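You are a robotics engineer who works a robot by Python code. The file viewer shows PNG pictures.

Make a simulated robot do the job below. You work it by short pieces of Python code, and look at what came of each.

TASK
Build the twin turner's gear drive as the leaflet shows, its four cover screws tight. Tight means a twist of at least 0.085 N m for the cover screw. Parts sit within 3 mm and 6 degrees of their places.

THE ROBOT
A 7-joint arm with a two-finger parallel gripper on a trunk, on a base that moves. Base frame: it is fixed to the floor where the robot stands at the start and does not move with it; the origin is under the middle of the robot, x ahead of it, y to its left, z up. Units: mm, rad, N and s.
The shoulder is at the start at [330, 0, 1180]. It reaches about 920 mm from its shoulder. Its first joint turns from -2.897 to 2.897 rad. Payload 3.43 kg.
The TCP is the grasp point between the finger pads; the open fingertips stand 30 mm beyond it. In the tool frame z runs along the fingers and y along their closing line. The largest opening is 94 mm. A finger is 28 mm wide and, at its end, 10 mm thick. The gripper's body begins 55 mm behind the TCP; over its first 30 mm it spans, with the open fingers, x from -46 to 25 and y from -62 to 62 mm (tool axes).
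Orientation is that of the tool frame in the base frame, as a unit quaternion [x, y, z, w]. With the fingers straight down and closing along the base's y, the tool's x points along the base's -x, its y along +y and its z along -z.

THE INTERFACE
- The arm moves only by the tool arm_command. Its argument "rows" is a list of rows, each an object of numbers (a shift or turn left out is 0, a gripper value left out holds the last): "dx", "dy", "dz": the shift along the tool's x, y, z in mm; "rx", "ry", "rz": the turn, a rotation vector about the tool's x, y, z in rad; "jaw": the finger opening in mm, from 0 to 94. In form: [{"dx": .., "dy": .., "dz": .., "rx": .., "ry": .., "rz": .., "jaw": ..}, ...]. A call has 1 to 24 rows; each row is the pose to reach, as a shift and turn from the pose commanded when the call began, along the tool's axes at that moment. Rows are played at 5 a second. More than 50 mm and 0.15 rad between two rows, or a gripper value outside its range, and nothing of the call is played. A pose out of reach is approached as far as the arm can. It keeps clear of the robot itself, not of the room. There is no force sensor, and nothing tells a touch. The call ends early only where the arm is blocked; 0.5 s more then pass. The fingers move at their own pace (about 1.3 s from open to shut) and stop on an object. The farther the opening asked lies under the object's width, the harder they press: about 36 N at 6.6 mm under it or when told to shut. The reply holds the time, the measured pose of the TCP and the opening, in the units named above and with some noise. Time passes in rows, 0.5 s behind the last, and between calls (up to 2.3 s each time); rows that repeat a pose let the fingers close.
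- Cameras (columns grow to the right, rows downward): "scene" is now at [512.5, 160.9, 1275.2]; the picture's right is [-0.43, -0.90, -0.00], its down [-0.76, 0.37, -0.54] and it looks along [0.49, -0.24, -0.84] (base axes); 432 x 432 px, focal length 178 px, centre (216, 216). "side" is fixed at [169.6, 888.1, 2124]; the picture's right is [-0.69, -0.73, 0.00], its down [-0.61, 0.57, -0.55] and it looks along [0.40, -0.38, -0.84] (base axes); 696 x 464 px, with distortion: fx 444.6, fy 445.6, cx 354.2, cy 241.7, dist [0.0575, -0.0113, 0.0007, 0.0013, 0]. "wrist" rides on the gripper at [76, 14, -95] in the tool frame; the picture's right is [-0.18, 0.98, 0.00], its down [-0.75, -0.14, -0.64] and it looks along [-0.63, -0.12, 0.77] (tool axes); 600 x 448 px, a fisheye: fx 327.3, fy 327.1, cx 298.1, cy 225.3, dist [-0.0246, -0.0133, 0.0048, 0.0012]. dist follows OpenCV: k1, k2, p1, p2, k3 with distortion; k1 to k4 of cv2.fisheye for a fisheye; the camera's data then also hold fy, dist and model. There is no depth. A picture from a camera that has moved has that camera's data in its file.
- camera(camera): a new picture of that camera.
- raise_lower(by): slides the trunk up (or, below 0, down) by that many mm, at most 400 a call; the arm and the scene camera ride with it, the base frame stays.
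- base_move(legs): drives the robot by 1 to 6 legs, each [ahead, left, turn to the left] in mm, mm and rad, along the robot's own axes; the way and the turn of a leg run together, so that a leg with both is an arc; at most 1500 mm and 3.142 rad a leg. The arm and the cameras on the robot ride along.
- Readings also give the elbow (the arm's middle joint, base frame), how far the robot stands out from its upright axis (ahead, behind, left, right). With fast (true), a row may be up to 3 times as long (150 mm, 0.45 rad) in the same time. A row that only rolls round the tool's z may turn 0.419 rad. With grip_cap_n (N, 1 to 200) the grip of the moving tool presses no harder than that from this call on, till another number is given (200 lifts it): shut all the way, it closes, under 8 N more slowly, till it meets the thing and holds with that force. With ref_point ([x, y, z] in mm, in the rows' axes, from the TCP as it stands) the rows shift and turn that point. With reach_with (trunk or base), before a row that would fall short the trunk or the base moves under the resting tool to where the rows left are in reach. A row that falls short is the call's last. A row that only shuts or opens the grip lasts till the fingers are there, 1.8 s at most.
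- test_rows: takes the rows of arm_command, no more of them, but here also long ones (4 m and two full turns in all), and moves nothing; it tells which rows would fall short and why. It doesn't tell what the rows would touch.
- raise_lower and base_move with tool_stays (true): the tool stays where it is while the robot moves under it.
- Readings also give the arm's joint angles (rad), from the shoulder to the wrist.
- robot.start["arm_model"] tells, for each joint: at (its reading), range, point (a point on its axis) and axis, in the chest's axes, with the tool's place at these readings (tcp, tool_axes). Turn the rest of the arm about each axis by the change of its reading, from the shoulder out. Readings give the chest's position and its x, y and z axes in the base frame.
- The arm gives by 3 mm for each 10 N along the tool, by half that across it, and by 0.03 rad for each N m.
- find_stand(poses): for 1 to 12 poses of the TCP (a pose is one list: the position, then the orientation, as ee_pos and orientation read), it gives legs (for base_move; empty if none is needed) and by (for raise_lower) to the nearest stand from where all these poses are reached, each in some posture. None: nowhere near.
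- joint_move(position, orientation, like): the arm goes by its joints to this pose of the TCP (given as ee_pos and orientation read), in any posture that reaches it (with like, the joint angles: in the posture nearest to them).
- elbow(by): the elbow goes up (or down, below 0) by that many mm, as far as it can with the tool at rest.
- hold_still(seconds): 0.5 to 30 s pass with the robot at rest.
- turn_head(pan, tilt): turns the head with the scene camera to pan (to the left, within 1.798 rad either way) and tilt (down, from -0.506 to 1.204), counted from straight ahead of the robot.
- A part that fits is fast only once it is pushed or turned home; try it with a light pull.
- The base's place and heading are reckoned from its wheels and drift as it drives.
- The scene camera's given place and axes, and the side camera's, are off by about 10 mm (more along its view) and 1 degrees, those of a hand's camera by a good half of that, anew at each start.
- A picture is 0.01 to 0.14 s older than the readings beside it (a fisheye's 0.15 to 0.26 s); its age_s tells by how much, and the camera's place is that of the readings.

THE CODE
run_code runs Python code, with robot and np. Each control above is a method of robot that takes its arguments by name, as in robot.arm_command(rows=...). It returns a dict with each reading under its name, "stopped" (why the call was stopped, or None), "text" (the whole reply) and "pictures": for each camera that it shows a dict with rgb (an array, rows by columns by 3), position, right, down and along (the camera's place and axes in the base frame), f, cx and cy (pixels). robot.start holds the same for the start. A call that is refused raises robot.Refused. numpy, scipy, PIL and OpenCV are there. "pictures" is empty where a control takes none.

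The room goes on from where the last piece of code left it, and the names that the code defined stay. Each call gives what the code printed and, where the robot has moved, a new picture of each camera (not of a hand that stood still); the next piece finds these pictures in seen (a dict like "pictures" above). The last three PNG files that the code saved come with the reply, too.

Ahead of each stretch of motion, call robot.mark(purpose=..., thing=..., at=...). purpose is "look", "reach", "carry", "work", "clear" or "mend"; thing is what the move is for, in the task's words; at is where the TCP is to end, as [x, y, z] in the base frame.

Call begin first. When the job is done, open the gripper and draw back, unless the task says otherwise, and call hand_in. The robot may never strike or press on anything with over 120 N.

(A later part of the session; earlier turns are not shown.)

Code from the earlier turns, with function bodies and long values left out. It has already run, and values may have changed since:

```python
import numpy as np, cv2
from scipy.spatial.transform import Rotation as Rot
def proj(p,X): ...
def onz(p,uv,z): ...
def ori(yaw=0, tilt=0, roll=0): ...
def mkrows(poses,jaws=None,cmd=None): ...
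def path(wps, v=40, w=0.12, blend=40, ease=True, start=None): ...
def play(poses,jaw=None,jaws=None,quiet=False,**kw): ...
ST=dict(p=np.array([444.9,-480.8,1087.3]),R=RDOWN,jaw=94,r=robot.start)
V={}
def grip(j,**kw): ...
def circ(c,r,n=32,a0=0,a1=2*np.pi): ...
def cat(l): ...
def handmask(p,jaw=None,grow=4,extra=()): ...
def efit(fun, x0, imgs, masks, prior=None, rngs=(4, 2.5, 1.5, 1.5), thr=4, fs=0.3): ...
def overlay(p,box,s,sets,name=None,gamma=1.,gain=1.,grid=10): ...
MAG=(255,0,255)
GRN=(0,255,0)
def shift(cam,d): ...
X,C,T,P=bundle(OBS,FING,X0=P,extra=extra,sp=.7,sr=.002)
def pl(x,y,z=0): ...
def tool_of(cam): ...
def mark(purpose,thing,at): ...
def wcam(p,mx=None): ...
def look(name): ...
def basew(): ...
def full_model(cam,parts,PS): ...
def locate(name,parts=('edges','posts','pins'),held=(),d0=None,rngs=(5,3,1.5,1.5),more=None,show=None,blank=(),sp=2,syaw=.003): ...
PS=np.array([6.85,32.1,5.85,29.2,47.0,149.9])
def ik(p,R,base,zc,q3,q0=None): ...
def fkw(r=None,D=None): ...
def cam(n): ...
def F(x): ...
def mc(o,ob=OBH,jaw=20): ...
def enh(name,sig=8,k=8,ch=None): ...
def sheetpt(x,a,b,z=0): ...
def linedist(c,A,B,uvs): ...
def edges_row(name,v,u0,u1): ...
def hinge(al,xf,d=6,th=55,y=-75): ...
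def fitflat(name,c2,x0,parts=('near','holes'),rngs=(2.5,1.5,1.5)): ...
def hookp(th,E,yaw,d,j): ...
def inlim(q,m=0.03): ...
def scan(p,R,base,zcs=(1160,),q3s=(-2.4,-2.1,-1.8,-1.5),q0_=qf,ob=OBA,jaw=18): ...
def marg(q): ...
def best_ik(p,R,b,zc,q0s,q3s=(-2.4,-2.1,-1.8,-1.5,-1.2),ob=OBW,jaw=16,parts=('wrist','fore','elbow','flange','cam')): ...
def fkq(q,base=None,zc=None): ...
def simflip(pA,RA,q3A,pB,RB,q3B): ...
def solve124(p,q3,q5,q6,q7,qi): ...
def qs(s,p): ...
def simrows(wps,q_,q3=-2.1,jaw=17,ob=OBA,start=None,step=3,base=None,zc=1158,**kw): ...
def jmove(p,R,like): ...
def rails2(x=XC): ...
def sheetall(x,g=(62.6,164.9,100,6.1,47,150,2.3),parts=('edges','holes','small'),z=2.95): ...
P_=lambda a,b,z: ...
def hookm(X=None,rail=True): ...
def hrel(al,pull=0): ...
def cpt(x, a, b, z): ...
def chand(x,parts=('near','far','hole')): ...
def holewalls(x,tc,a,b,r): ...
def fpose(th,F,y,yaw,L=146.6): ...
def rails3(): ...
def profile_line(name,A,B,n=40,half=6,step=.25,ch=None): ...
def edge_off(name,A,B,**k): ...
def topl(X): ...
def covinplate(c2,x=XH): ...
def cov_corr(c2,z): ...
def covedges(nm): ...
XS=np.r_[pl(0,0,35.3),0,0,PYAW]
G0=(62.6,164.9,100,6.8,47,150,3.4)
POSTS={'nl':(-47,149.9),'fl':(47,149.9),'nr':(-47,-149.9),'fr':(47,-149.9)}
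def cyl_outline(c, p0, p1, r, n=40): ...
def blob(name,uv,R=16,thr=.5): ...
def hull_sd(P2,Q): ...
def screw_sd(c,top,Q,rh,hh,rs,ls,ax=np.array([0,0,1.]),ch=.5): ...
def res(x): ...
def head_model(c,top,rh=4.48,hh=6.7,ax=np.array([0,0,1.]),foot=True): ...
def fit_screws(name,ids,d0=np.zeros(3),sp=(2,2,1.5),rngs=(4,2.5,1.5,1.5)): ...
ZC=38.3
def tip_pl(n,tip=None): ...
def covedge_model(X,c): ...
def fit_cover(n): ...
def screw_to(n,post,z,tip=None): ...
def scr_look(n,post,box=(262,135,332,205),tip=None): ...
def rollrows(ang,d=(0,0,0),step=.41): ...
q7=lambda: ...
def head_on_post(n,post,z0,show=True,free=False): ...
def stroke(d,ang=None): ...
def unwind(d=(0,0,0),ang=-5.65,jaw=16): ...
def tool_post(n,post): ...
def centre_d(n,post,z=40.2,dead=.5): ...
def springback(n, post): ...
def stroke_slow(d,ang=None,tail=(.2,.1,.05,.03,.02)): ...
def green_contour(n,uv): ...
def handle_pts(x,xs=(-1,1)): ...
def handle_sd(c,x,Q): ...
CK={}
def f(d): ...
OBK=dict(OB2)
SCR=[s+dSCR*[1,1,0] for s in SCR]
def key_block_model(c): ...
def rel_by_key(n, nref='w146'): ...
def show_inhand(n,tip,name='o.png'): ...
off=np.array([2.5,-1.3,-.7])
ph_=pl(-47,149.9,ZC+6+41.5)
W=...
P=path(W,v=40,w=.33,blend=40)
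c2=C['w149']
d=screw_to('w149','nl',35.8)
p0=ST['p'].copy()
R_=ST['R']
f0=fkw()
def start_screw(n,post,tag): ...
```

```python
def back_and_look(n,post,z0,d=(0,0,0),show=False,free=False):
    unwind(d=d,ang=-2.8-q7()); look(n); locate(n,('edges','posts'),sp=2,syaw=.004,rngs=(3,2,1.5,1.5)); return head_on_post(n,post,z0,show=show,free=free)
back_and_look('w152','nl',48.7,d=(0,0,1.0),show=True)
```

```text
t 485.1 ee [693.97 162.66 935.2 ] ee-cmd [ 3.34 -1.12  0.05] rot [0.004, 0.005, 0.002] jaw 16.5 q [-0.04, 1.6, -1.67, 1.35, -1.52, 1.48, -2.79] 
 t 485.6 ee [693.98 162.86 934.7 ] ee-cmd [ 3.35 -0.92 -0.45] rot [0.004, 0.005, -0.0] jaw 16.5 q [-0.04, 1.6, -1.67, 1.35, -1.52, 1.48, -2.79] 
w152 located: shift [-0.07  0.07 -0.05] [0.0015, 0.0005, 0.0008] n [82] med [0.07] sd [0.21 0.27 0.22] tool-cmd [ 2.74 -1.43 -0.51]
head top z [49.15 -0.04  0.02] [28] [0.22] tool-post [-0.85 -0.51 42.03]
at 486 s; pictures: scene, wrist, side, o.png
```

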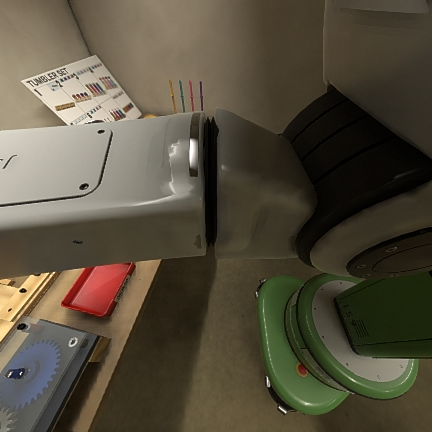

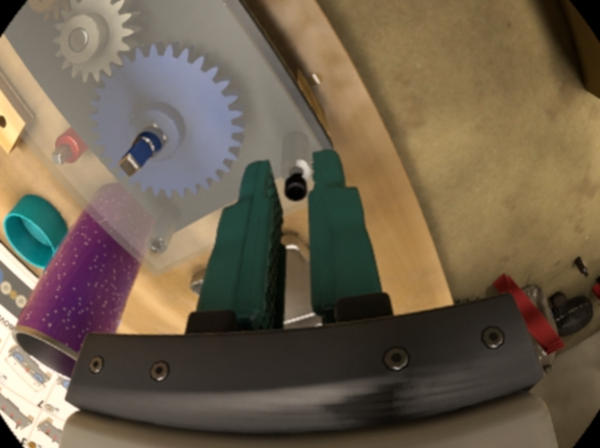

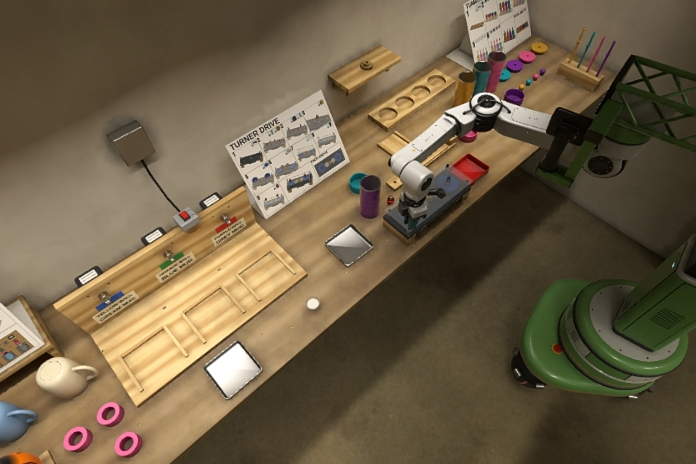

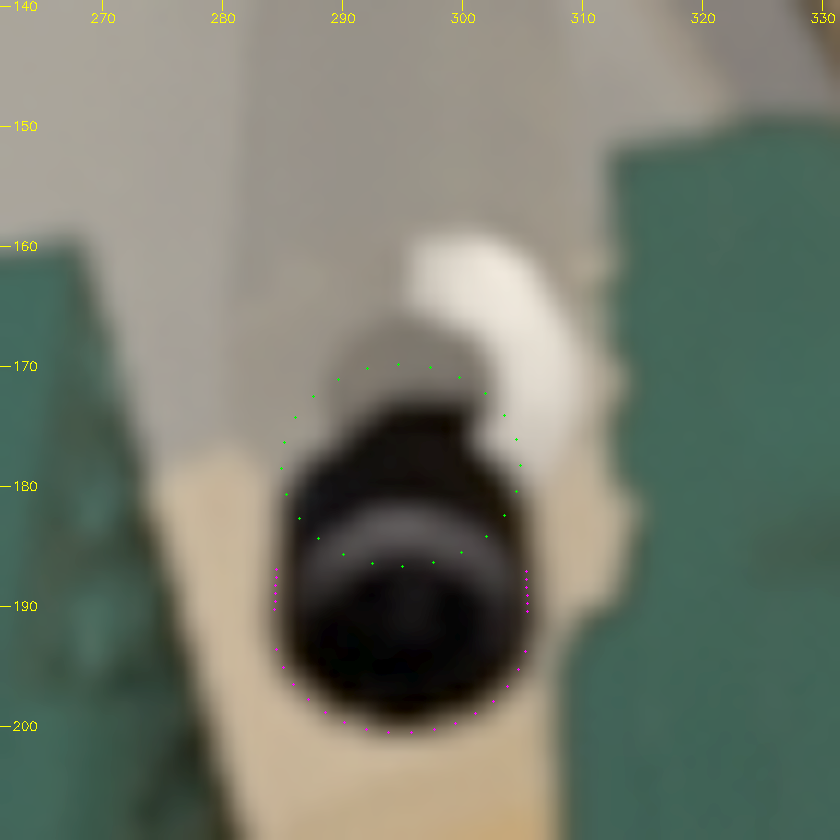

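```python
def stroke(d,ang=None,push=0):
    ang=2.9-q7() if ang is None else ang
    p1=ST['p']+np.array(d,float); R0=ST['R']; P=[(p1,R0),(p1,R0)]; J=[ST['jaw'],0]; a0=0
    if np.linalg.norm(d)<1e-6: P=P[1:]; J=J[1:]
    if push: a0=.14; p1=p1-[0,0,push]; P.append((p1,R0*Rot.from_rotvec([0,0,a0]))); J.append(0)
    n=int(np.ceil((ang-a0)/.41+.5)); w=np.ones(n); w[-1]=.5
    P+=[(p1,R0*Rot.from_rotvec([0,0,a])) for a in a0+np.cumsum(w)/w.sum()*(ang-a0)]; J+=[0]*n
    return play(P,jaws=J,quiet=True)
d=centre_d('w152','nl',z=42.3); print(d)
stroke(d,push=1.5)
back_and_look('w153','nl',48.3,show=True)
```

```text
[0.68 0.39 0.  ]
 t 493.9 ee [693.29 164.9  933.1 ] ee-cmd [ 1.98  0.72 -0.55] rot [0.001, 0.003, 0.004] jaw 15.8 q [-0.04, 1.6, -1.67, 1.34, -1.52, 1.48, -2.8] 
 t 494.4 ee [693.39 164.79 933.  ] ee-cmd [ 2.07  0.62 -0.65] rot [0.002, 0.001, -0.001] jaw 15.8 q [-0.04, 1.6, -1.67, 1.34, -1.52, 1.48, -2.8] 
w153 located: shift [ 0.72 -0.41  0.65] [0.0037, -0.0003, 0.0013] n [81] med [0.11] sd [0.22 0.26 0.24] tool-cmd [ 2.05 -0.59 -0.13]
head top z [48.27 -0.02  0.01] [28] [0.21] tool-post [-0.87  0.73 40.92]
at 494 s; pictures: scene, wrist, side, o.png
```

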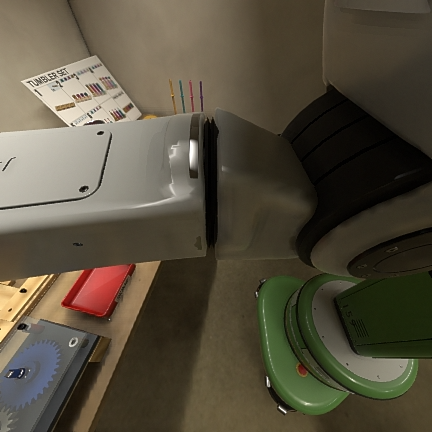

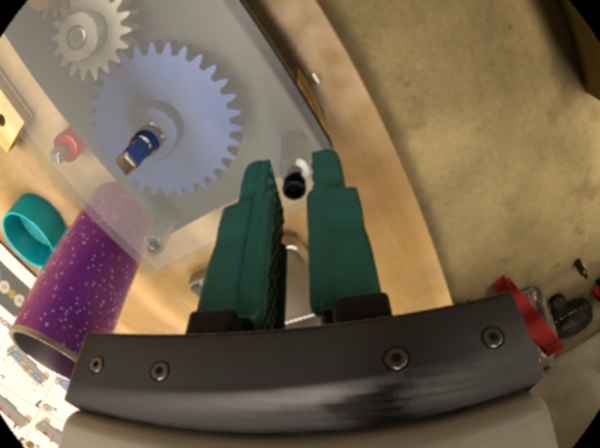

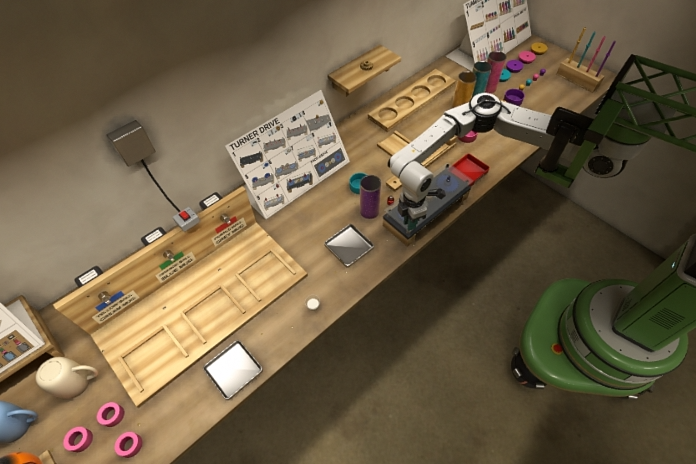

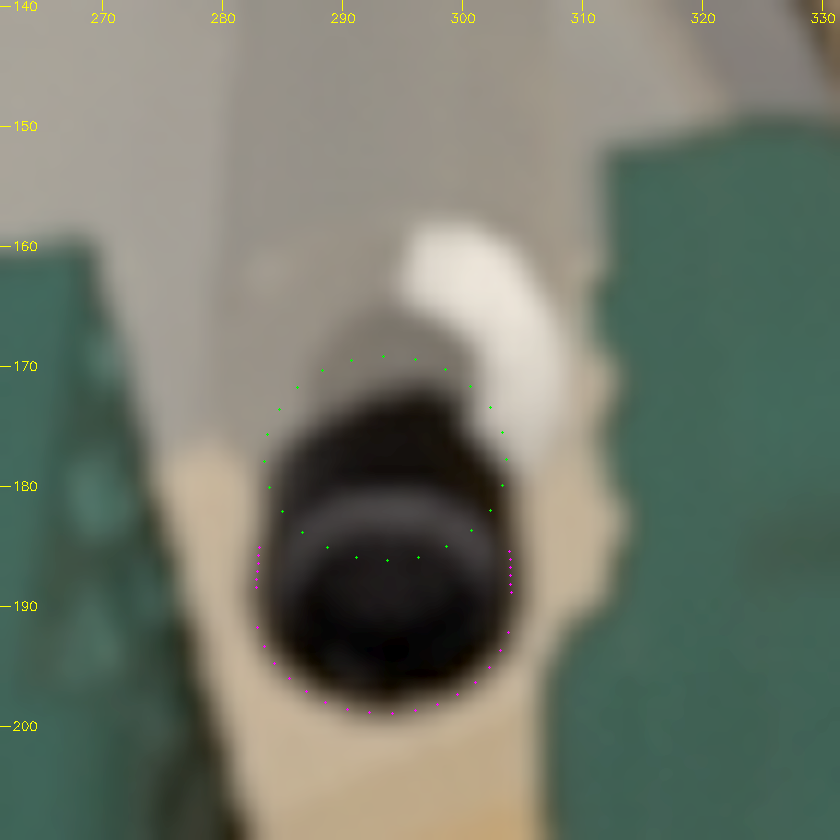

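```python
WN=[153]
def nxt():
    WN[0]+=1; return 'w%d'%WN[0]
def run_down(n,post,zh):
    while True:
        rem=zh-44.4; d=centre_d(n,post,z=40.2 if rem<2.5 else 40.9,dead=.6)
        if rem<.72:
            ang=min((rem+.25)/.97*2*np.pi,2.9-q7()); stroke(d,ang=ang); grip(16,quiet=True)
            n=nxt(); look(n); locate(n,('edges','posts'),sp=2,syaw=.004,rngs=(3,2,1.5,1.5)); return n,head_on_post(n,post,44.5)[0]
        stroke(d); n=nxt(); z2=back_and_look(n,post,zh-.87)[0]
        if not(.45<zh-z2<1.3): print('odd advance',zh-z2); return n,z2
        zh=z2
n,zh=run_down('w153','nl',48.27); print(n,zh)
```

```text
t 502.7 ee [694.8  163.21 932.  ] ee-cmd [ 2.8  -0.37 -1.65] rot [0.002, 0.004, 0.004] jaw 15.4 q [-0.04, 1.6, -1.67, 1.34, -1.51, 1.48, -2.8] 
 t 503.2 ee [694.9  163.21 931.5 ] ee-cmd [ 2.9  -0.38 -2.15] rot [0.002, 0.004, -0.002] jaw 15.4 q [-0.04, 1.6, -1.67, 1.34, -1.52, 1.48, -2.8] 
w154 located: shift [0.74 0.51 1.21] [0.0025, 0.0001, -0.0012] n [82] med [0.1] sd [0.22 0.27 0.22] tool-cmd [ 2.75 -0.8  -0.24]
head top z [47.54  0.02 -0.02] [23] [0.24] tool-post [ 0.52 -0.06 40.8 ]
 t 511.5 ee [695.5  164.88 932.5 ] ee-cmd [ 3.5   1.29 -1.15] rot [0.004, 0.005, -0.002] jaw 16.3 q [-0.04, 1.6, -1.67, 1.34, -1.52, 1.48, -2.8] 
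 t 512.0 ee [695.69 164.77 932.3 ] ee-cmd [ 3.69  1.18 -1.35] rot [0.004, 0.005, -0.003] jaw 16.3 q [-0.04, 1.6, -1.67, 1.34, -1.52, 1.48, -2.8] 
w155 located: shift [ 0.38 -0.1   0.69] [0.0022, -0.0001, -0.0022] n [82] med [0.08] sd [0.22 0.27 0.23] tool-cmd [ 2.76 -0.52 -0.47]
head top z [46.83 -0.01 -0.  ] [25] [0.12] tool-post [ 0.53  0.22 40.57]
 t 520.1 ee [695.1 163.1 934.3] ee-cmd [ 3.1  -0.49  0.65] rot [0.003, -0.001, 0.006] jaw 15.9 q [-0.04, 1.6, -1.67, 1.34, -1.52, 1.47, -2.8] 
 t 520.6 ee [695.2  163.09 934.2 ] ee-cmd [ 3.2  -0.49  0.55] rot [0.004, 0.001, 0.002] jaw 15.9 q [-0.04, 1.6, -1.67, 1.34, -1.52, 1.47, -2.79] 
w156 located: shift [-0.03  0.17  0.42] [0.0015, 0.0007, 0.0004] n [80] med [0.09] sd [0.23 0.29 0.23] tool-cmd [ 2.67 -1.16 -0.14]
head top z [45.68 -0.04  0.02] [24] [0.14] tool-post [ 0.45 -0.42 40.91]
 t 528.9 ee [694.21 165.25 932.6 ] ee-cmd [ 2.21  1.67 -0.48] rot [0.006, 0.006, 0.006] jaw 16.5 q [-0.04, 1.6, -1.67, 1.34, -1.52, 1.48, -2.79] 
 t 529.4 ee [694.22 165.35 932.7 ] ee-cmd [ 2.22  1.77 -0.38] rot [0.004, 0.005, 0.001] jaw 16.5 q [-0.04, 1.6, -1.67, 1.34, -1.52, 1.48, -2.79] 
w157 located: shift [ 0.67 -0.81  1.05] [0.0023, 0.0007, 0.0004] n [82] med [0.13] sd [0.23 0.29 0.24] tool-cmd [ 2.44 -1.09  1.14]
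head top z [45.32 -0.01 -0.  ] [25] [0.23] tool-post [ 0.22 -0.35 41.62]
odd advance 0.36594169449364244
w157 45.31763342557401
at 529 s; pictures: scene, wrist, side
```

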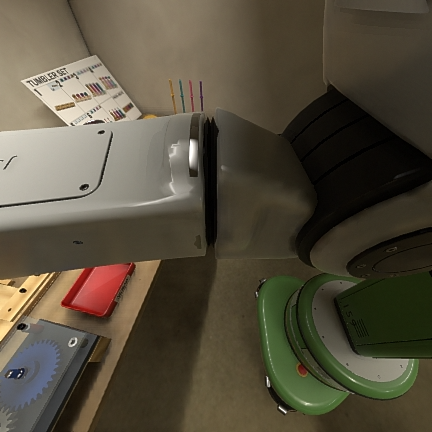

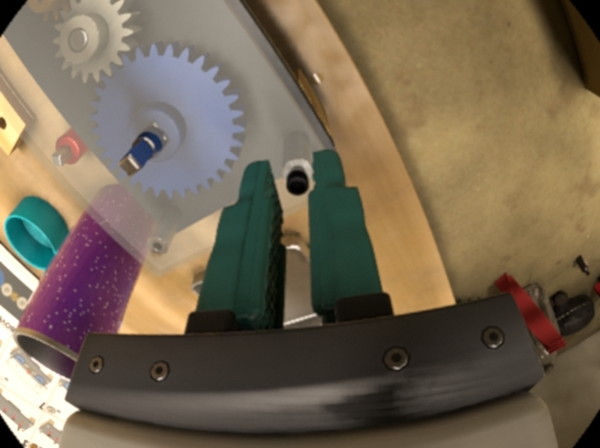

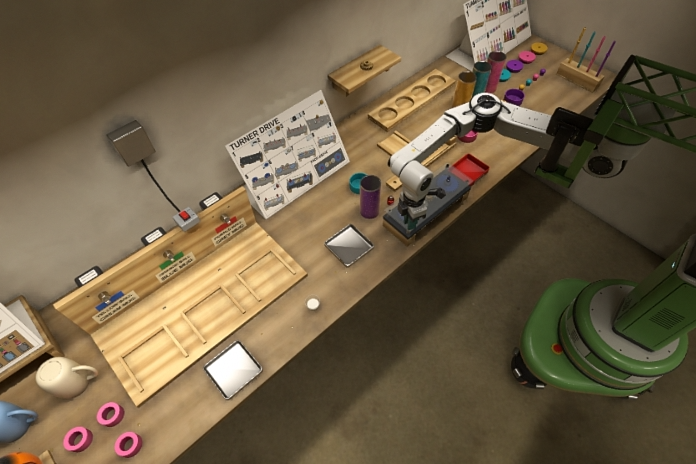

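```python
WN[0]=157
d=centre_d('w157','nl',z=40.2,dead=.6); stroke(d); grip(16,quiet=True)
n=nxt(); look(n); locate(n,('edges','posts'),sp=2,syaw=.004,rngs=(3,2,1.5,1.5)); head_on_post(n,'nl',44.5); fit_cover(n)
```

```text
t 535.0 ee [694.87 164.41 930.  ] ee-cmd [ 2.87  0.83 -1.95] rot [0.003, 0.003, -0.002] jaw 16.1 q [-0.05, 1.66, -1.77, 1.34, -1.43, 1.39, 2.9] 
w158 located: shift [ 0.6  -0.09  1.3 ] [0.0032, 0.0012, -0.0018] n [87] med [0.13] sd [0.28 0.27 0.15] tool-cmd [ 2.97 -1.25  0.27]
head top z [45.01  0.02 -0.  ] [24] [0.5] tool-post [ 0.76 -0.49 39.62]
cover [-0.1066, 1.2421, 0.0055] [52] [0.24] {'nl': [-0.93, 0.98], 'fl': [-0.94, 1.5], 'nr': [0.72, 0.98], 'fr': [0.72, 1.5]}
at 535 s; pictures: scene, wrist, side, o.png
```

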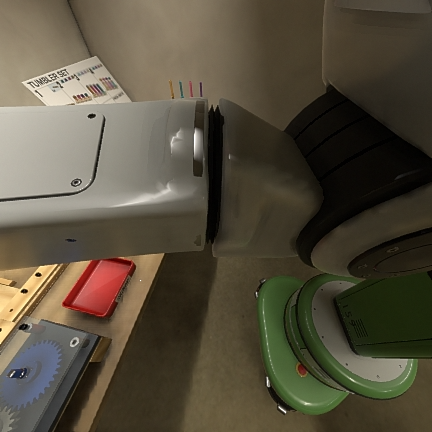

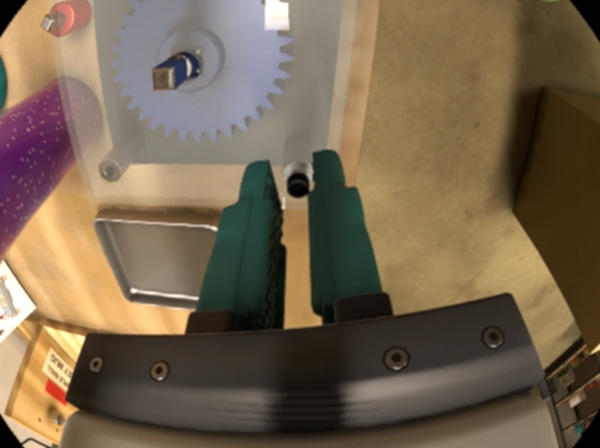

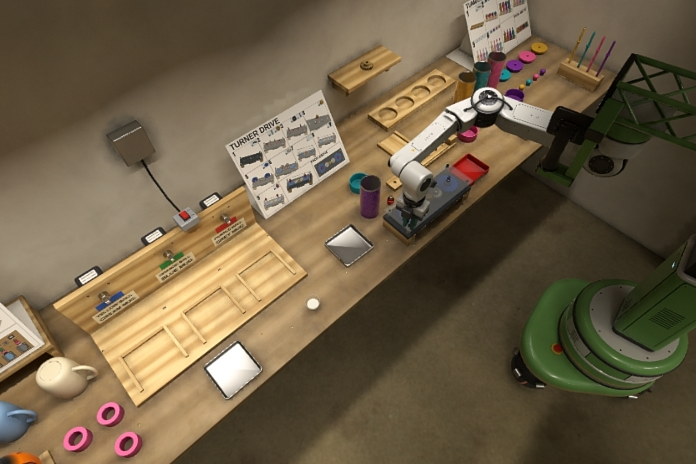

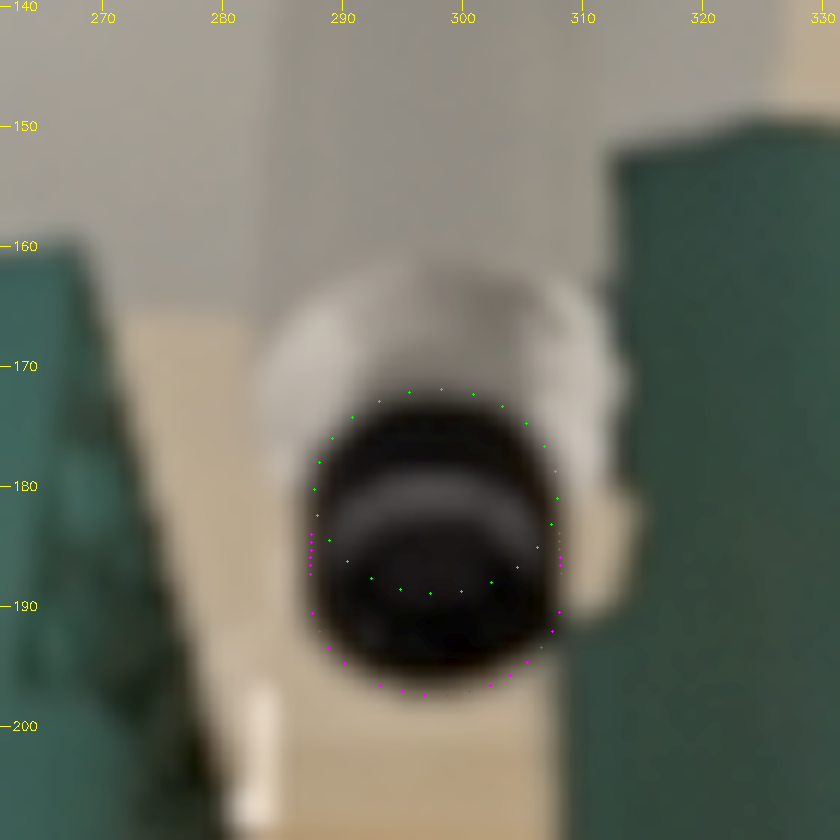

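```python
def to_screw(i,via,yaw=180):
    off=np.array([2.3,-1.3,-1.]); tg=SCR[i]+[0,0,25.5]; mark('reach','cover screw',tg)
    W=[(ST['p']+[0,0,18],ST['R'])]+via+[(tg+[-6,6,48]-off,ori(yaw)),(tg+[0,0,16]-off,ori(yaw))]
    P=path(W,v=42,w=.145,blend=30); txt=robot.test_rows(rows=mkrows(P[:24]))['text']; print(len(P),txt)
    if 'every row' not in txt: return
    play(P,jaw=15.5); n=nxt(); look(n); return n
n=to_screw(2,[(np.array([735,95,978]),ori(118)),(np.array([860,-140,965]),ori(168))])
c=cam(n); a=overlay(c,(150,100,450,230),4,[(proj(c,SCR),MAG)],name='o.png',grid=20,gamma=.7)
c2=fit_screws(n,(1,2),d0=np.array([0,-.8,.6])); tp,tR=tool_of(c2); print(tp,tR.T@(SCR[2]-tp))
```

```text
15 every row is in reach
 t 538.3 ee [ 907.68 -229.54  876.6 ] ee-cmd [ 1.61  0.01 -1.85] rot [0.004, 0.008, -0.004] jaw 16.1 q [0.81, 1.56, -1.78, 1.37, -1.54, 1.37, 0.75] 
 t 538.8 ee [ 907.59 -229.33  877.  ] ee-cmd [ 1.53  0.21 -1.45] rot [0.002, 0.006, -0.002] jaw 16.1 q [0.81, 1.56, -1.78, 1.37, -1.54, 1.37, 0.76] 
shift [-1.56  0.62 -1.47] [76] [0.18] [0.11 0.05 0.18]
[ 907.09 -230.35  875.84] [ 1.54  0.57 39.88]
at 539 s; pictures: scene, wrist, side, o.png
```

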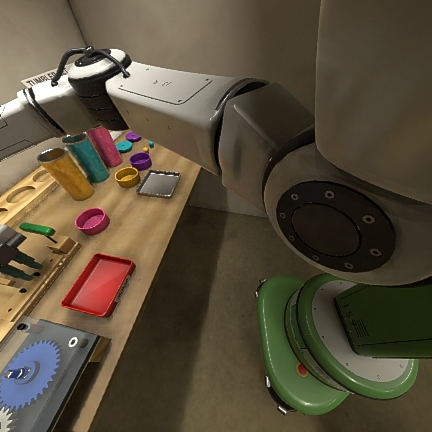

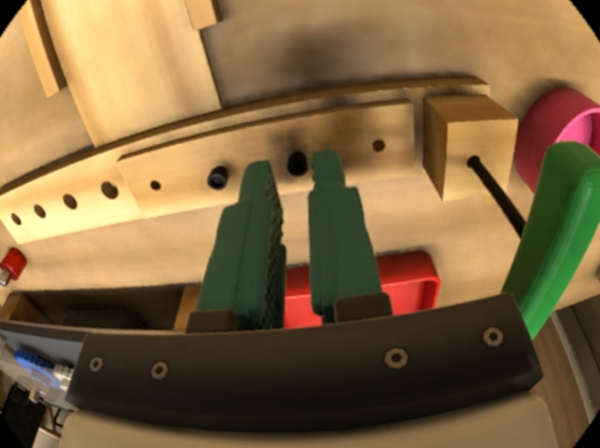

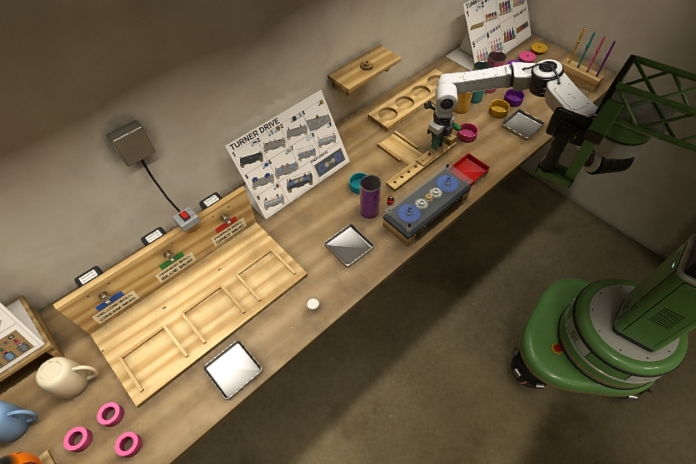

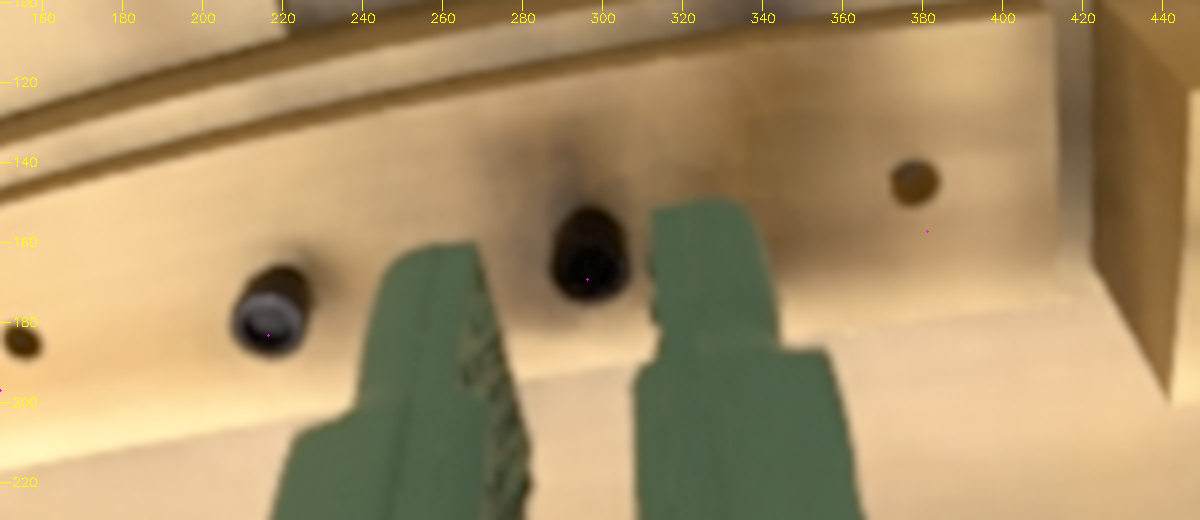

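```python
def fit_block(name,ids,holes,d0=np.zeros(3),sp=(2,2,1.5),rngs=(4,2.5,1.5,1.5),dz=-9.55,rh=3.3):
    c=wcam(V[name])
    def f(d):
        q=shift(c,np.r_[d,0,0,0]); return [(q,*cat([head_model(q,SCR[i]) for i in ids]+[circ(SCR[i]+[0,0,dz],rh,24) for i in holes]))]
    d,info=efit(f,np.array(d0,float),[V[name]['f32']],[handmask(V[name],grow=1)],prior=lambda d:(d-d0)/sp,rngs=rngs)
    print('shift',np.round(d,2),info['n'],info['med'],np.round(info['sd'],2)); return shift(c,np.r_[d,0,0,0])
c129=CK['w129']; uv=blob('w129',proj(c129,[SCR[0]-[0,0,9.5]])[0],R=12); print('hole 0 in w129',onz(c129,uv,826.4).mean(0),SCR[0],np.linalg.norm(onz(c129,uv,826.4)-onz(c129,uv,826.4).mean(0),axis=1).mean())
c2=fit_block(n,(1,2),(0,3),d0=np.array([-1,.6,-.5])); tp,tR=tool_of(c2); print(tp,tR.T@(SCR[2]-tp))
a=overlay(c2,(140,120,400,210),5,[(proj(c2,cat([head_model(c2,SCR[i]) for i in(1,2)]+[circ(SCR[i]+[0,0,-9.55],3.3,24) for i in(0,3)])[0]),MAG)],name='o.png',grid=20,gamma=.7)
```

```text
hole 0 in w129 [ 908.33 -153.11  826.4 ] [ 908.64 -153.56  835.95] 3.1047251119257244
shift [-1.51  0.59 -1.29] [124] [0.26] [0.07 0.04 0.12]
[ 907.14 -230.38  876.01] [ 1.49  0.54 40.05]
at 539 s; pictures: o.png
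```

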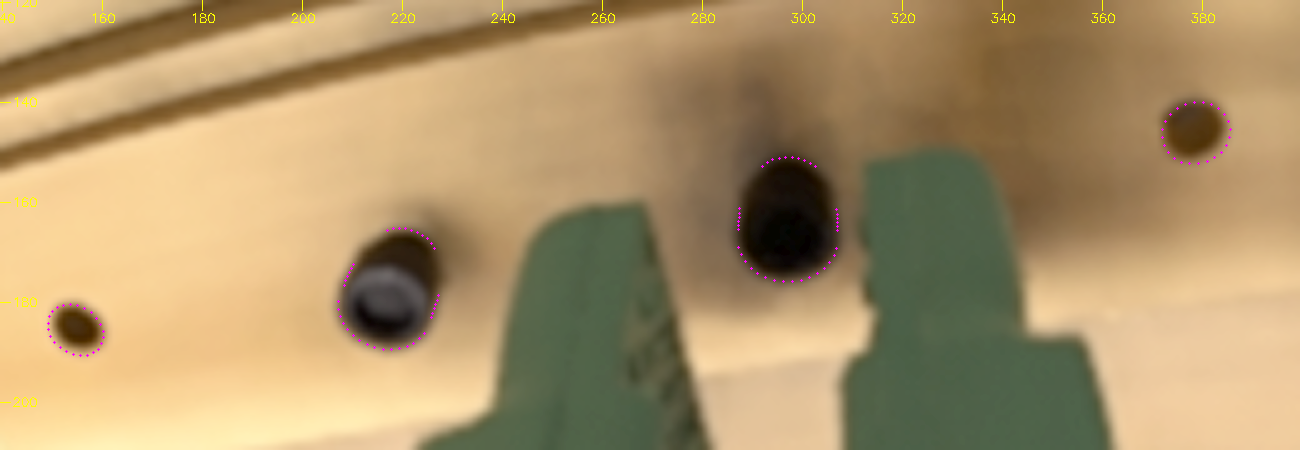

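```python
def pick_screw(i,c2,ids,holes,post):
    tp,tR=tool_of(c2); d=SCR[i]+[0,0,25.6]-tp; p0=ST['p'].copy(); R0=ST['R']
    play([(p0+[d[0],d[1],d[2]*s],R0) for s in(.45,.85,1,1)],jaws=[15.5,15.5,15.5,0])
    n=nxt(); look(n); c3=fit_block(n,ids,holes,d0=np.array([-1,.3,-.5])); tp,tR=tool_of(c3); e=tR.T@(SCR[i]-tp); print('head top in tool',e)
    if not(23.5<e[2]<27.6) or not 7.5<ST['r']['grip_width']<9.5: return n,e
    mark('carry','cover screw',pl(*POSTS[post],ZC+35)); p0=ST['p'].copy()
    play([(p0+[0,0,z],R0) for z in(3,10,22,40,55)],jaw=0); n=nxt(); look(n); show_inhand(n,[e[0],0,e[2]+16.2]); return n,e
n,e=pick_screw(2,c2,(1,),(0,3),'fl')
```

```text
t 540.4 ee [ 909.47 -229.84  862.  ] ee-cmd [ 2.17  0.18 -1.99] rot [0.002, 0.006, -0.002] jaw 7.9 q [0.8, 1.54, -1.79, 1.35, -1.55, 1.35, 0.75] 
 t 540.9 ee [ 909.47 -229.84  862.  ] ee-cmd [ 2.17  0.18 -1.99] rot [0.002, 0.006, -0.002] jaw 7.9 q [0.8, 1.54, -1.79, 1.35, -1.55, 1.35, 0.75] 
shift [-1.69  0.51  0.85] [86] [0.42] [0.08 0.05 0.1 ]
head top in tool [-0.48 -0.73 26.76]
 t 542.3 ee [ 909.95 -230.17  917.7 ] ee-cmd [ 2.66 -0.15 -1.29] rot [0.002, 0.006, -0.004] jaw 7.9 q [0.82, 1.62, -1.74, 1.38, -1.49, 1.42, 0.75] 
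 t 542.8 ee [ 910.06 -230.07  917.4 ] ee-cmd [ 2.76 -0.06 -1.59] rot [0.002, 0.006, -0.002] jaw 7.9 q [0.82, 1.62, -1.74, 1.38, -1.49, 1.42, 0.75]
at 543 s; pictures: scene, wrist, side, o.png
```

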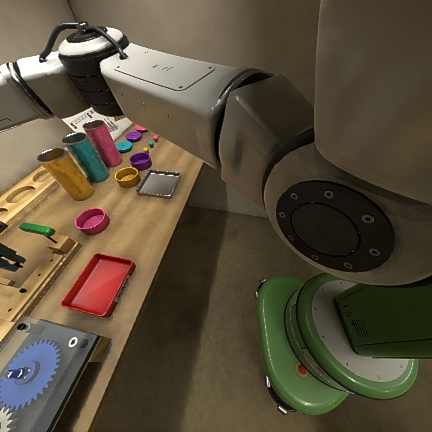

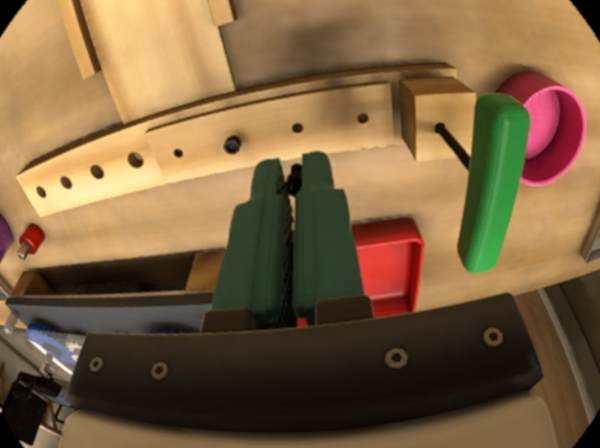

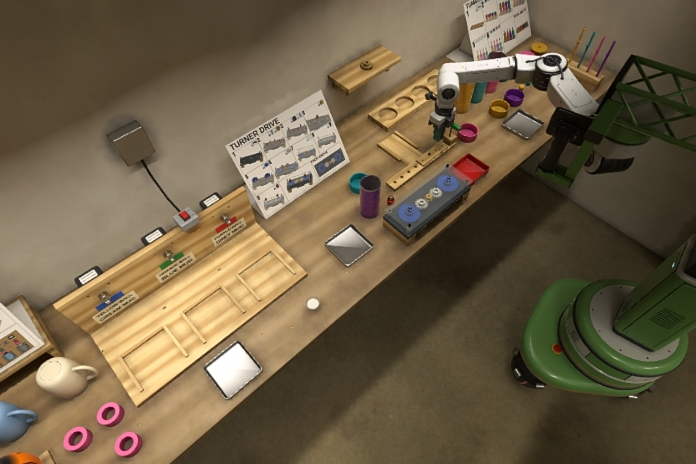

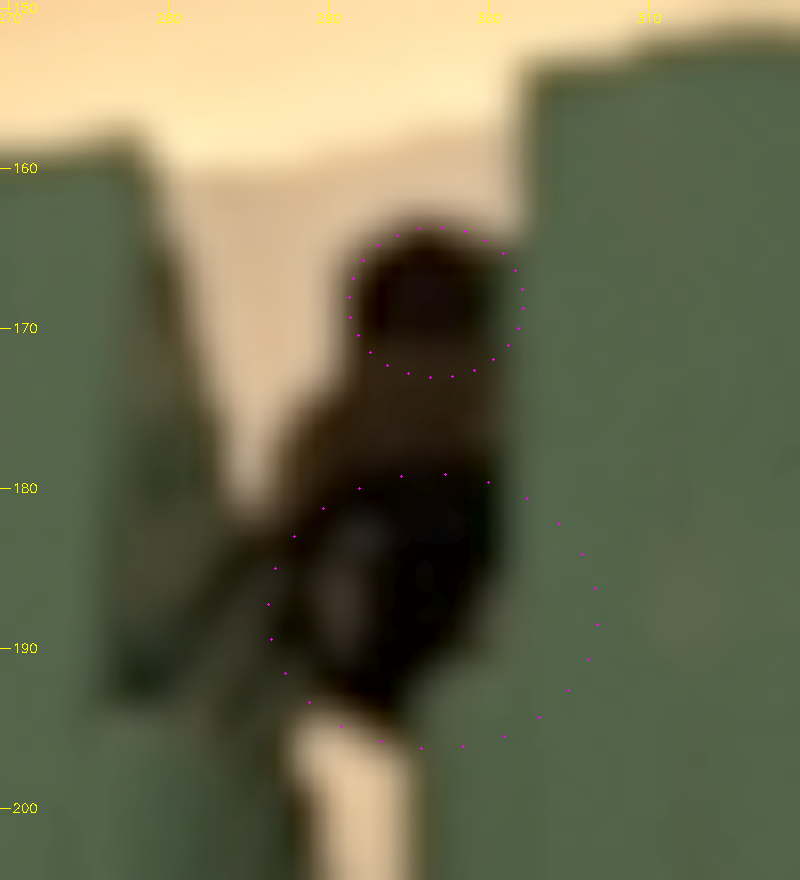

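```python
TIP=np.array([-.4,-.2,42.9]); off=np.array([2.8,-1.,-.3])
ph_=pl(47,149.9,ZC+6+42.9)
W=[(np.array([880,-160,965]),ori(225)),(np.array([820,-10,980]),ori(310)),(np.array([785,110,976]),ori(25)),(ph_+[0,-6,15]-off,ori(48)),(ph_-off,ori(53))]
P=path(W,v=40,w=.28,blend=40); print(len(P))
q_=np.array(ST['r']['joint angles']); mn=[]
for p,R in P: o=ik(p,R,basew(),1160,-1.72,q_); q_=o[0]; mn.append(mc(o,OBK,9))
print(min(mn[2:]),np.round(q_,2))
play(P,jaw=0,fast=True)
n=nxt(); look(n); locate(n,('edges','posts'),sp=3,syaw=.006,rngs=(5,3,2,1.5,1.5)); print(tip_pl(n)-np.r_[POSTS['fl'],0]); fit_cover(n)
c2=C[n]; a=overlay(c2,(150,20,500,260),4,[(proj(c2,full_model(c2,('edges','posts'),PS)[0]),MAG),(proj(c2,sheetall(XS,G0)[0]),GRN)],name='o.png',grid=20,gamma=.8)
```

```text
17
(18, 'cover', 'finger') [-0.05  1.64 -1.72  1.05 -1.44  1.48 -2.78]
 t 546.5 ee [787.53 162.85 948.6 ] ee-cmd [ 2.11  0.44 -0.6 ] rot [0.004, 0.002, -0.004] jaw 7.9 q [-0.05, 1.59, -1.63, 1.04, -1.52, 1.52, -2.78] 
 t 547.0 ee [787.42 162.66 948.6 ] ee-cmd [ 2.    0.25 -0.6 ] rot [0.004, 0.002, -0.007] jaw 7.9 q [-0.05, 1.59, -1.63, 1.04, -1.52, 1.52, -2.78] 
w162 located: shift [ 0.02 -1.04  0.3 ] [0.0021, -0.0008, 0.0009] n [80] med [0.19] sd [0.31 0.27 0.16] tool-cmd [ 2.   -1.42 -0.56]
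[-0.45  0.02 44.04]
cover [-0.633, 0.556, 0.0011] [61] [0.13] {'nl': [-0.79, 0.51], 'fl': [-0.79, 0.61], 'nr': [-0.47, 0.51], 'fr': [-0.47, 0.61]}
at 547 s; pictures: scene, wrist, side, o.png
```

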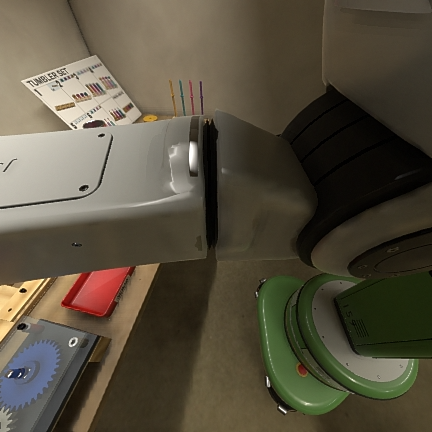

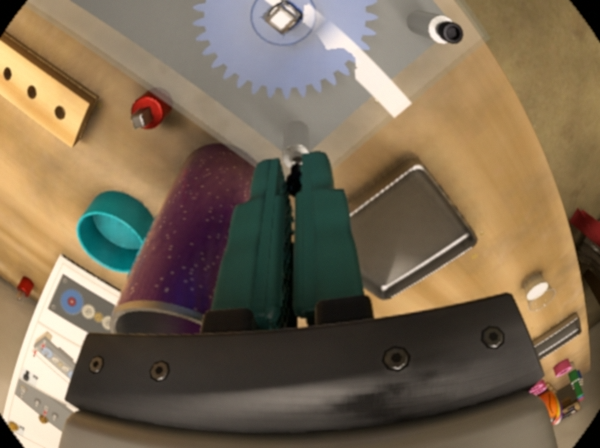

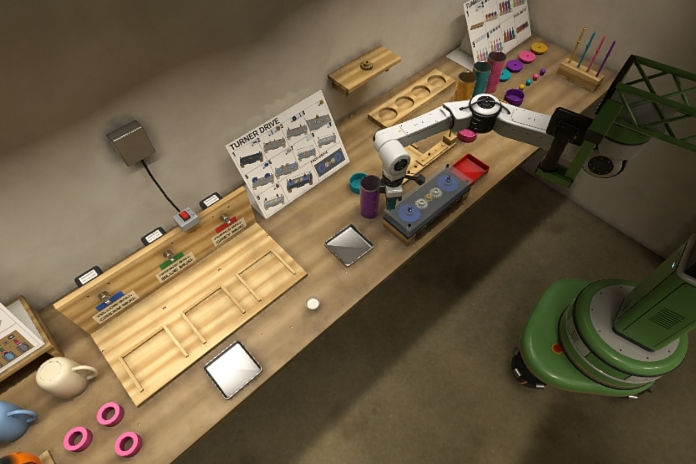

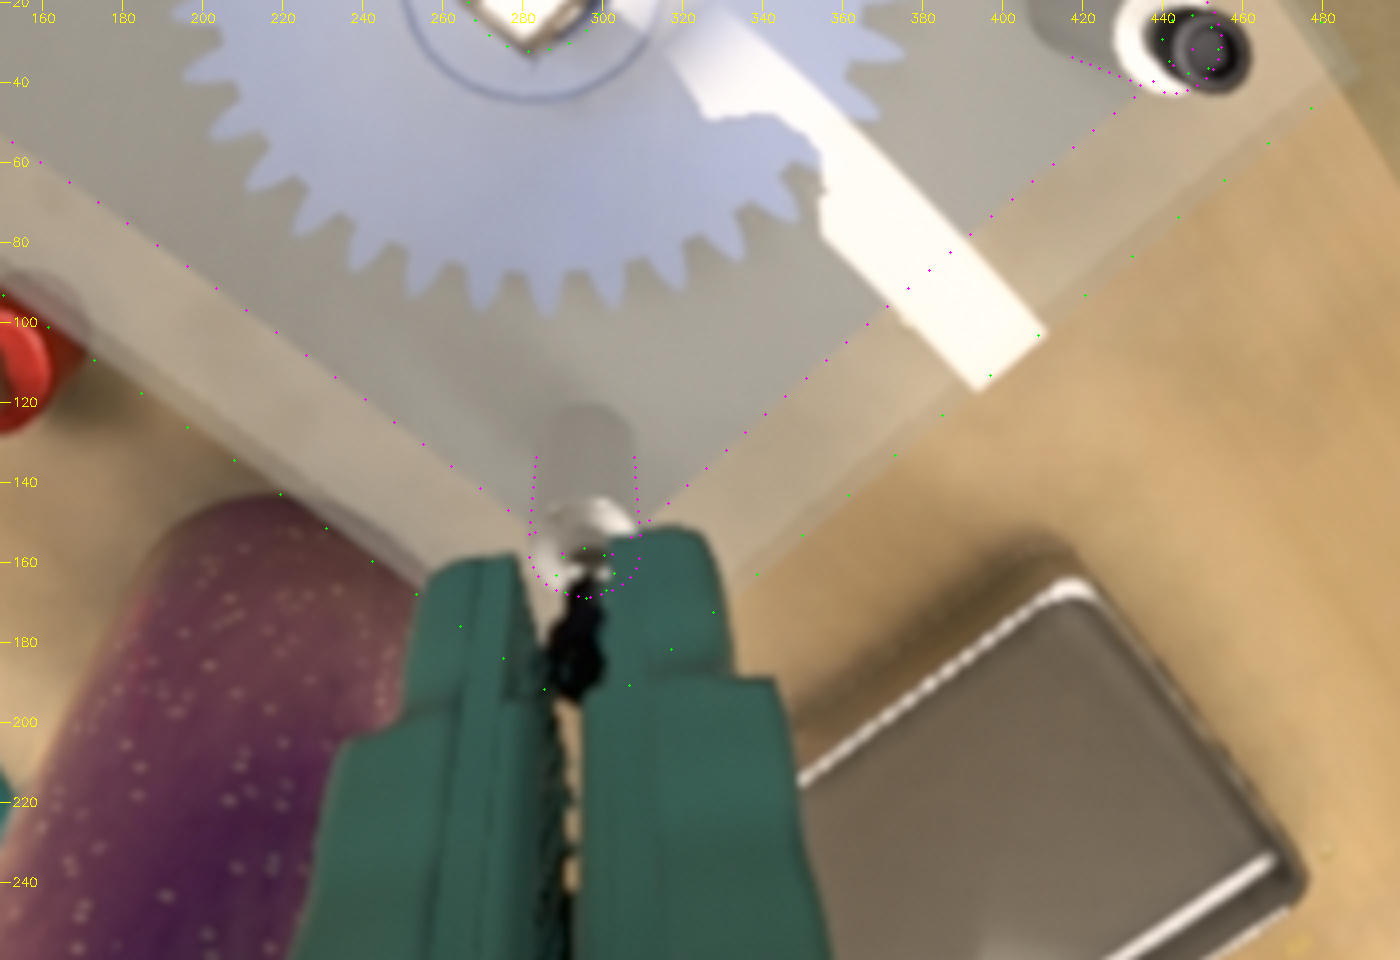

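```python
COVD=np.array([-.6,.5])
def enter_hole(n,post):
    d=screw_to(n,post,35.8); p0=ST['p'].copy(); R0=ST['R']
    play([(p0+[d[0],d[1],d[2]*s],R0) for s in(.35,.7,1)],jaw=0,quiet=True); n=nxt(); t=scr_look(n,post); return n,t
n,t=enter_hole(n,'fl')
if t[2]<37.2 and np.linalg.norm(t[:2]-POSTS['fl'])<1.4: ok=start_screw(n,'fl',nxt())
```

```text
t 548.4 ee [788.26 163.41 940.3 ] ee-cmd [ 2.69  0.77 -0.66] rot [0.004, 0.002, -0.007] jaw 7.9 q [-0.05, 1.58, -1.64, 1.04, -1.52, 1.52, -2.78] 
w163 located: shift [ 0.27 -1.36  0.85] [0.0023, -0.0006, -0.0002] n [72] med [0.18] sd [0.31 0.27 0.17] tool-cmd [ 2.2  -1.47  0.23]
tip-post [-0.02  0.2  36.59] rot [0.0057, -0.0006, -0.0044]
 t 549.5 ee [788.62 162.69 937.5 ] ee-cmd [3.24 0.01 2.13] rot [-0.001, 0.002, -0.004] jaw 7.9 q [-0.05, 1.58, -1.64, 1.03, -1.53, 1.52, -2.78] 
w164a located: shift [ 0.33 -1.31  0.3 ] [0.0027, -0.0014, 0.0] n [65] med [0.16] sd [0.31 0.27 0.18] tool-cmd [ 2.34 -1.73  2.71]
tip-post [-0.19 -0.19 33.47] rot [0.0017, 0.0023, -0.0047]
 t 552.9 ee [787.94 163.13 937.6 ] ee-cmd [2.56 0.45 2.23] rot [0.004, 0.001, -0.003] jaw 7.9 q [-0.05, 1.61, -1.7, 1.04, -1.47, 1.48, 2.9] 
 t 553.4 ee [787.94 163.03 937.6 ] ee-cmd [2.56 0.35 2.23] rot [0.004, 0.001, -0.003] jaw 7.9 q [-0.05, 1.61, -1.7, 1.04, -1.47, 1.48, 2.9] 
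w164b located: shift [ 0.13 -0.15  0.03] [0.0019, -0.0015, 0.0009] n [73] med [0.16] sd [0.32 0.27 0.17] tool-cmd [ 2.65 -1.78  1.65]
tip-post [ 0.08  0.12 32.42] rot [0.0057, -0.001, -0.0004]
advance -1.0518909045221108
at 553 s; pictures: scene, wrist, side, o.png
```

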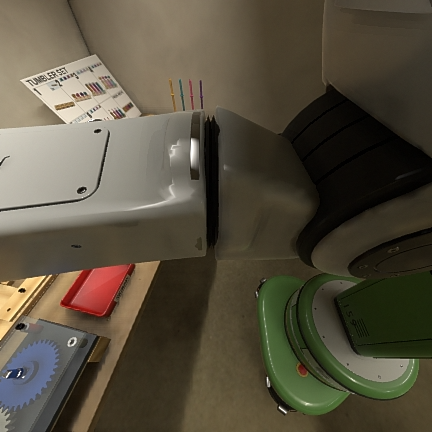

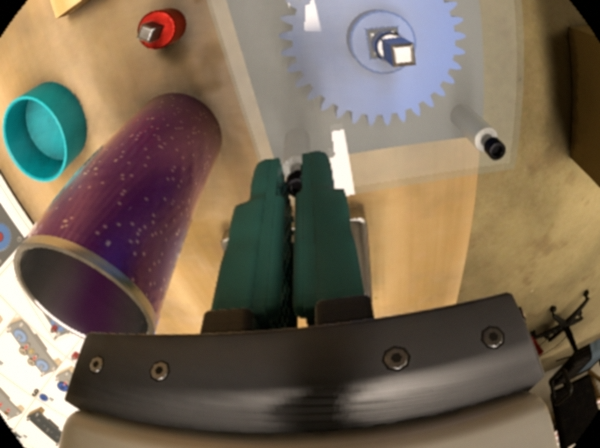

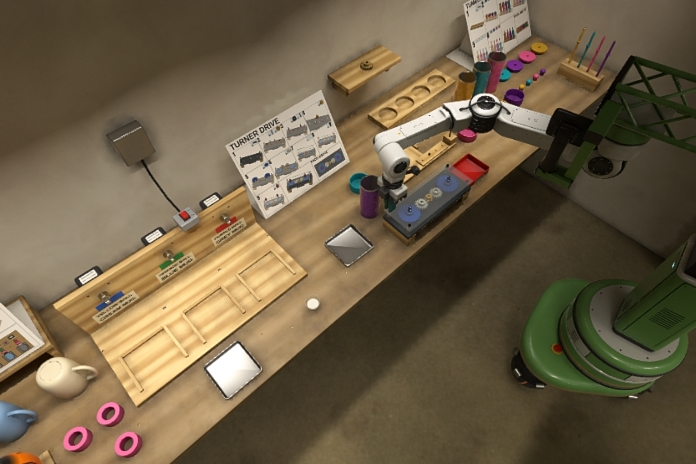

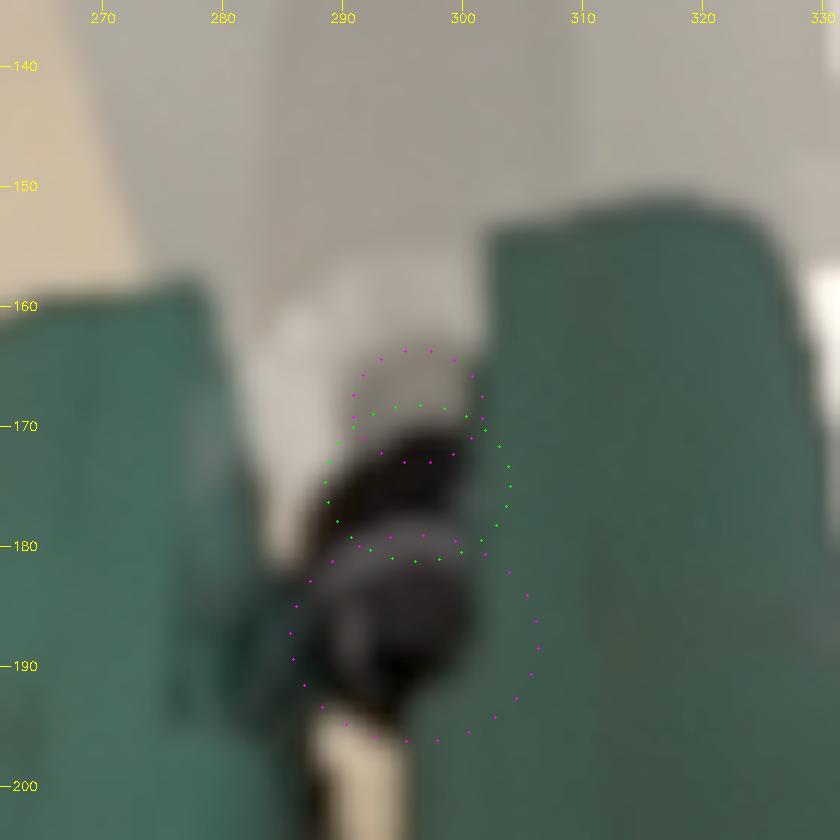

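```python
import inspect
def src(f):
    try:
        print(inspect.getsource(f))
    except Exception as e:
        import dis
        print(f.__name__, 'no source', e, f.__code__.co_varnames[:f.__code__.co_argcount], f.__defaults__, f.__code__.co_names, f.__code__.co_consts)
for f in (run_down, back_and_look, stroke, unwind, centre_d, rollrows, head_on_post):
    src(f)
print(ST.keys() if isinstance(ST,dict) else ST)
```

```text
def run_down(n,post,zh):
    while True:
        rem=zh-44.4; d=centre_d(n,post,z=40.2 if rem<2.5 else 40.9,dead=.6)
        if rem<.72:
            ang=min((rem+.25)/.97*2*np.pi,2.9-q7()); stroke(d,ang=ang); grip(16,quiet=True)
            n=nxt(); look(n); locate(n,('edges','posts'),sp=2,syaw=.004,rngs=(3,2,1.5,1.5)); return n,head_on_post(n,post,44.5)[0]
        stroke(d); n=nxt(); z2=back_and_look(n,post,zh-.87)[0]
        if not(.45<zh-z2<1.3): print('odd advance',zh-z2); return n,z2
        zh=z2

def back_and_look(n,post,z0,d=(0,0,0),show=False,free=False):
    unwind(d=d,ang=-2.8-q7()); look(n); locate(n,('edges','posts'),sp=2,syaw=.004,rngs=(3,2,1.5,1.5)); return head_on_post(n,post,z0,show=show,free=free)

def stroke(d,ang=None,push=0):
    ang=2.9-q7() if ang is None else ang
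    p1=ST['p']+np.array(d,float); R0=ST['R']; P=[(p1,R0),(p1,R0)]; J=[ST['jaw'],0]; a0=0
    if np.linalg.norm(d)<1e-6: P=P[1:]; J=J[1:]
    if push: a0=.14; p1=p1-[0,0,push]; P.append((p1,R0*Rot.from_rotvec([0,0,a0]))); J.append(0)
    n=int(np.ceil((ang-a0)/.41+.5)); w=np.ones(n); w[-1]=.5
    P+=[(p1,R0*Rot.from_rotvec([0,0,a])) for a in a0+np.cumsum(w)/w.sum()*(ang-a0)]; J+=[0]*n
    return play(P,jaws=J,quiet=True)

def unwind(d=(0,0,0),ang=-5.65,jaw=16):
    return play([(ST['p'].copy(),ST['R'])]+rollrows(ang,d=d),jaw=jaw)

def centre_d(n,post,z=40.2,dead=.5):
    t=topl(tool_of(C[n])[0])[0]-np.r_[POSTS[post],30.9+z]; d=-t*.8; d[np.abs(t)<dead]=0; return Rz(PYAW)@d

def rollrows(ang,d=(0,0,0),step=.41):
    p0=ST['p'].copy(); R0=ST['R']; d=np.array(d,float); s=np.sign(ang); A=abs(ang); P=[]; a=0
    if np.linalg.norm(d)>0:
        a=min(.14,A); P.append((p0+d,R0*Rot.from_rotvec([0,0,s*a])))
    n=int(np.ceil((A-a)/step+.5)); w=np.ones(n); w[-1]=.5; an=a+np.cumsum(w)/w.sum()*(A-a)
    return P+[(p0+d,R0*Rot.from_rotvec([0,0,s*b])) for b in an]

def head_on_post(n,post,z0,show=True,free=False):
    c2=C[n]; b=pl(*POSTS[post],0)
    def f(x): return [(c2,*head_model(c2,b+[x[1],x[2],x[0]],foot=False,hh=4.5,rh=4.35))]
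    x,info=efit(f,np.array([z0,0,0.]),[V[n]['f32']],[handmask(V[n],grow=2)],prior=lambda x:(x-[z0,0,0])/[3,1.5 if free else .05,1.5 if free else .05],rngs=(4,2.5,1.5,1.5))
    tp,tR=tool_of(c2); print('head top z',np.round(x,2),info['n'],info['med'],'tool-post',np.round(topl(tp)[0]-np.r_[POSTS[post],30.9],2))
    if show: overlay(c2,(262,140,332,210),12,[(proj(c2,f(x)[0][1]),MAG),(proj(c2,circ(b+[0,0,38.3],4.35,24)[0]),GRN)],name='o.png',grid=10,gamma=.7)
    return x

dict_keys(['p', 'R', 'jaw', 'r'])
at 553 s; pictures: none, as the robot has not moved
```

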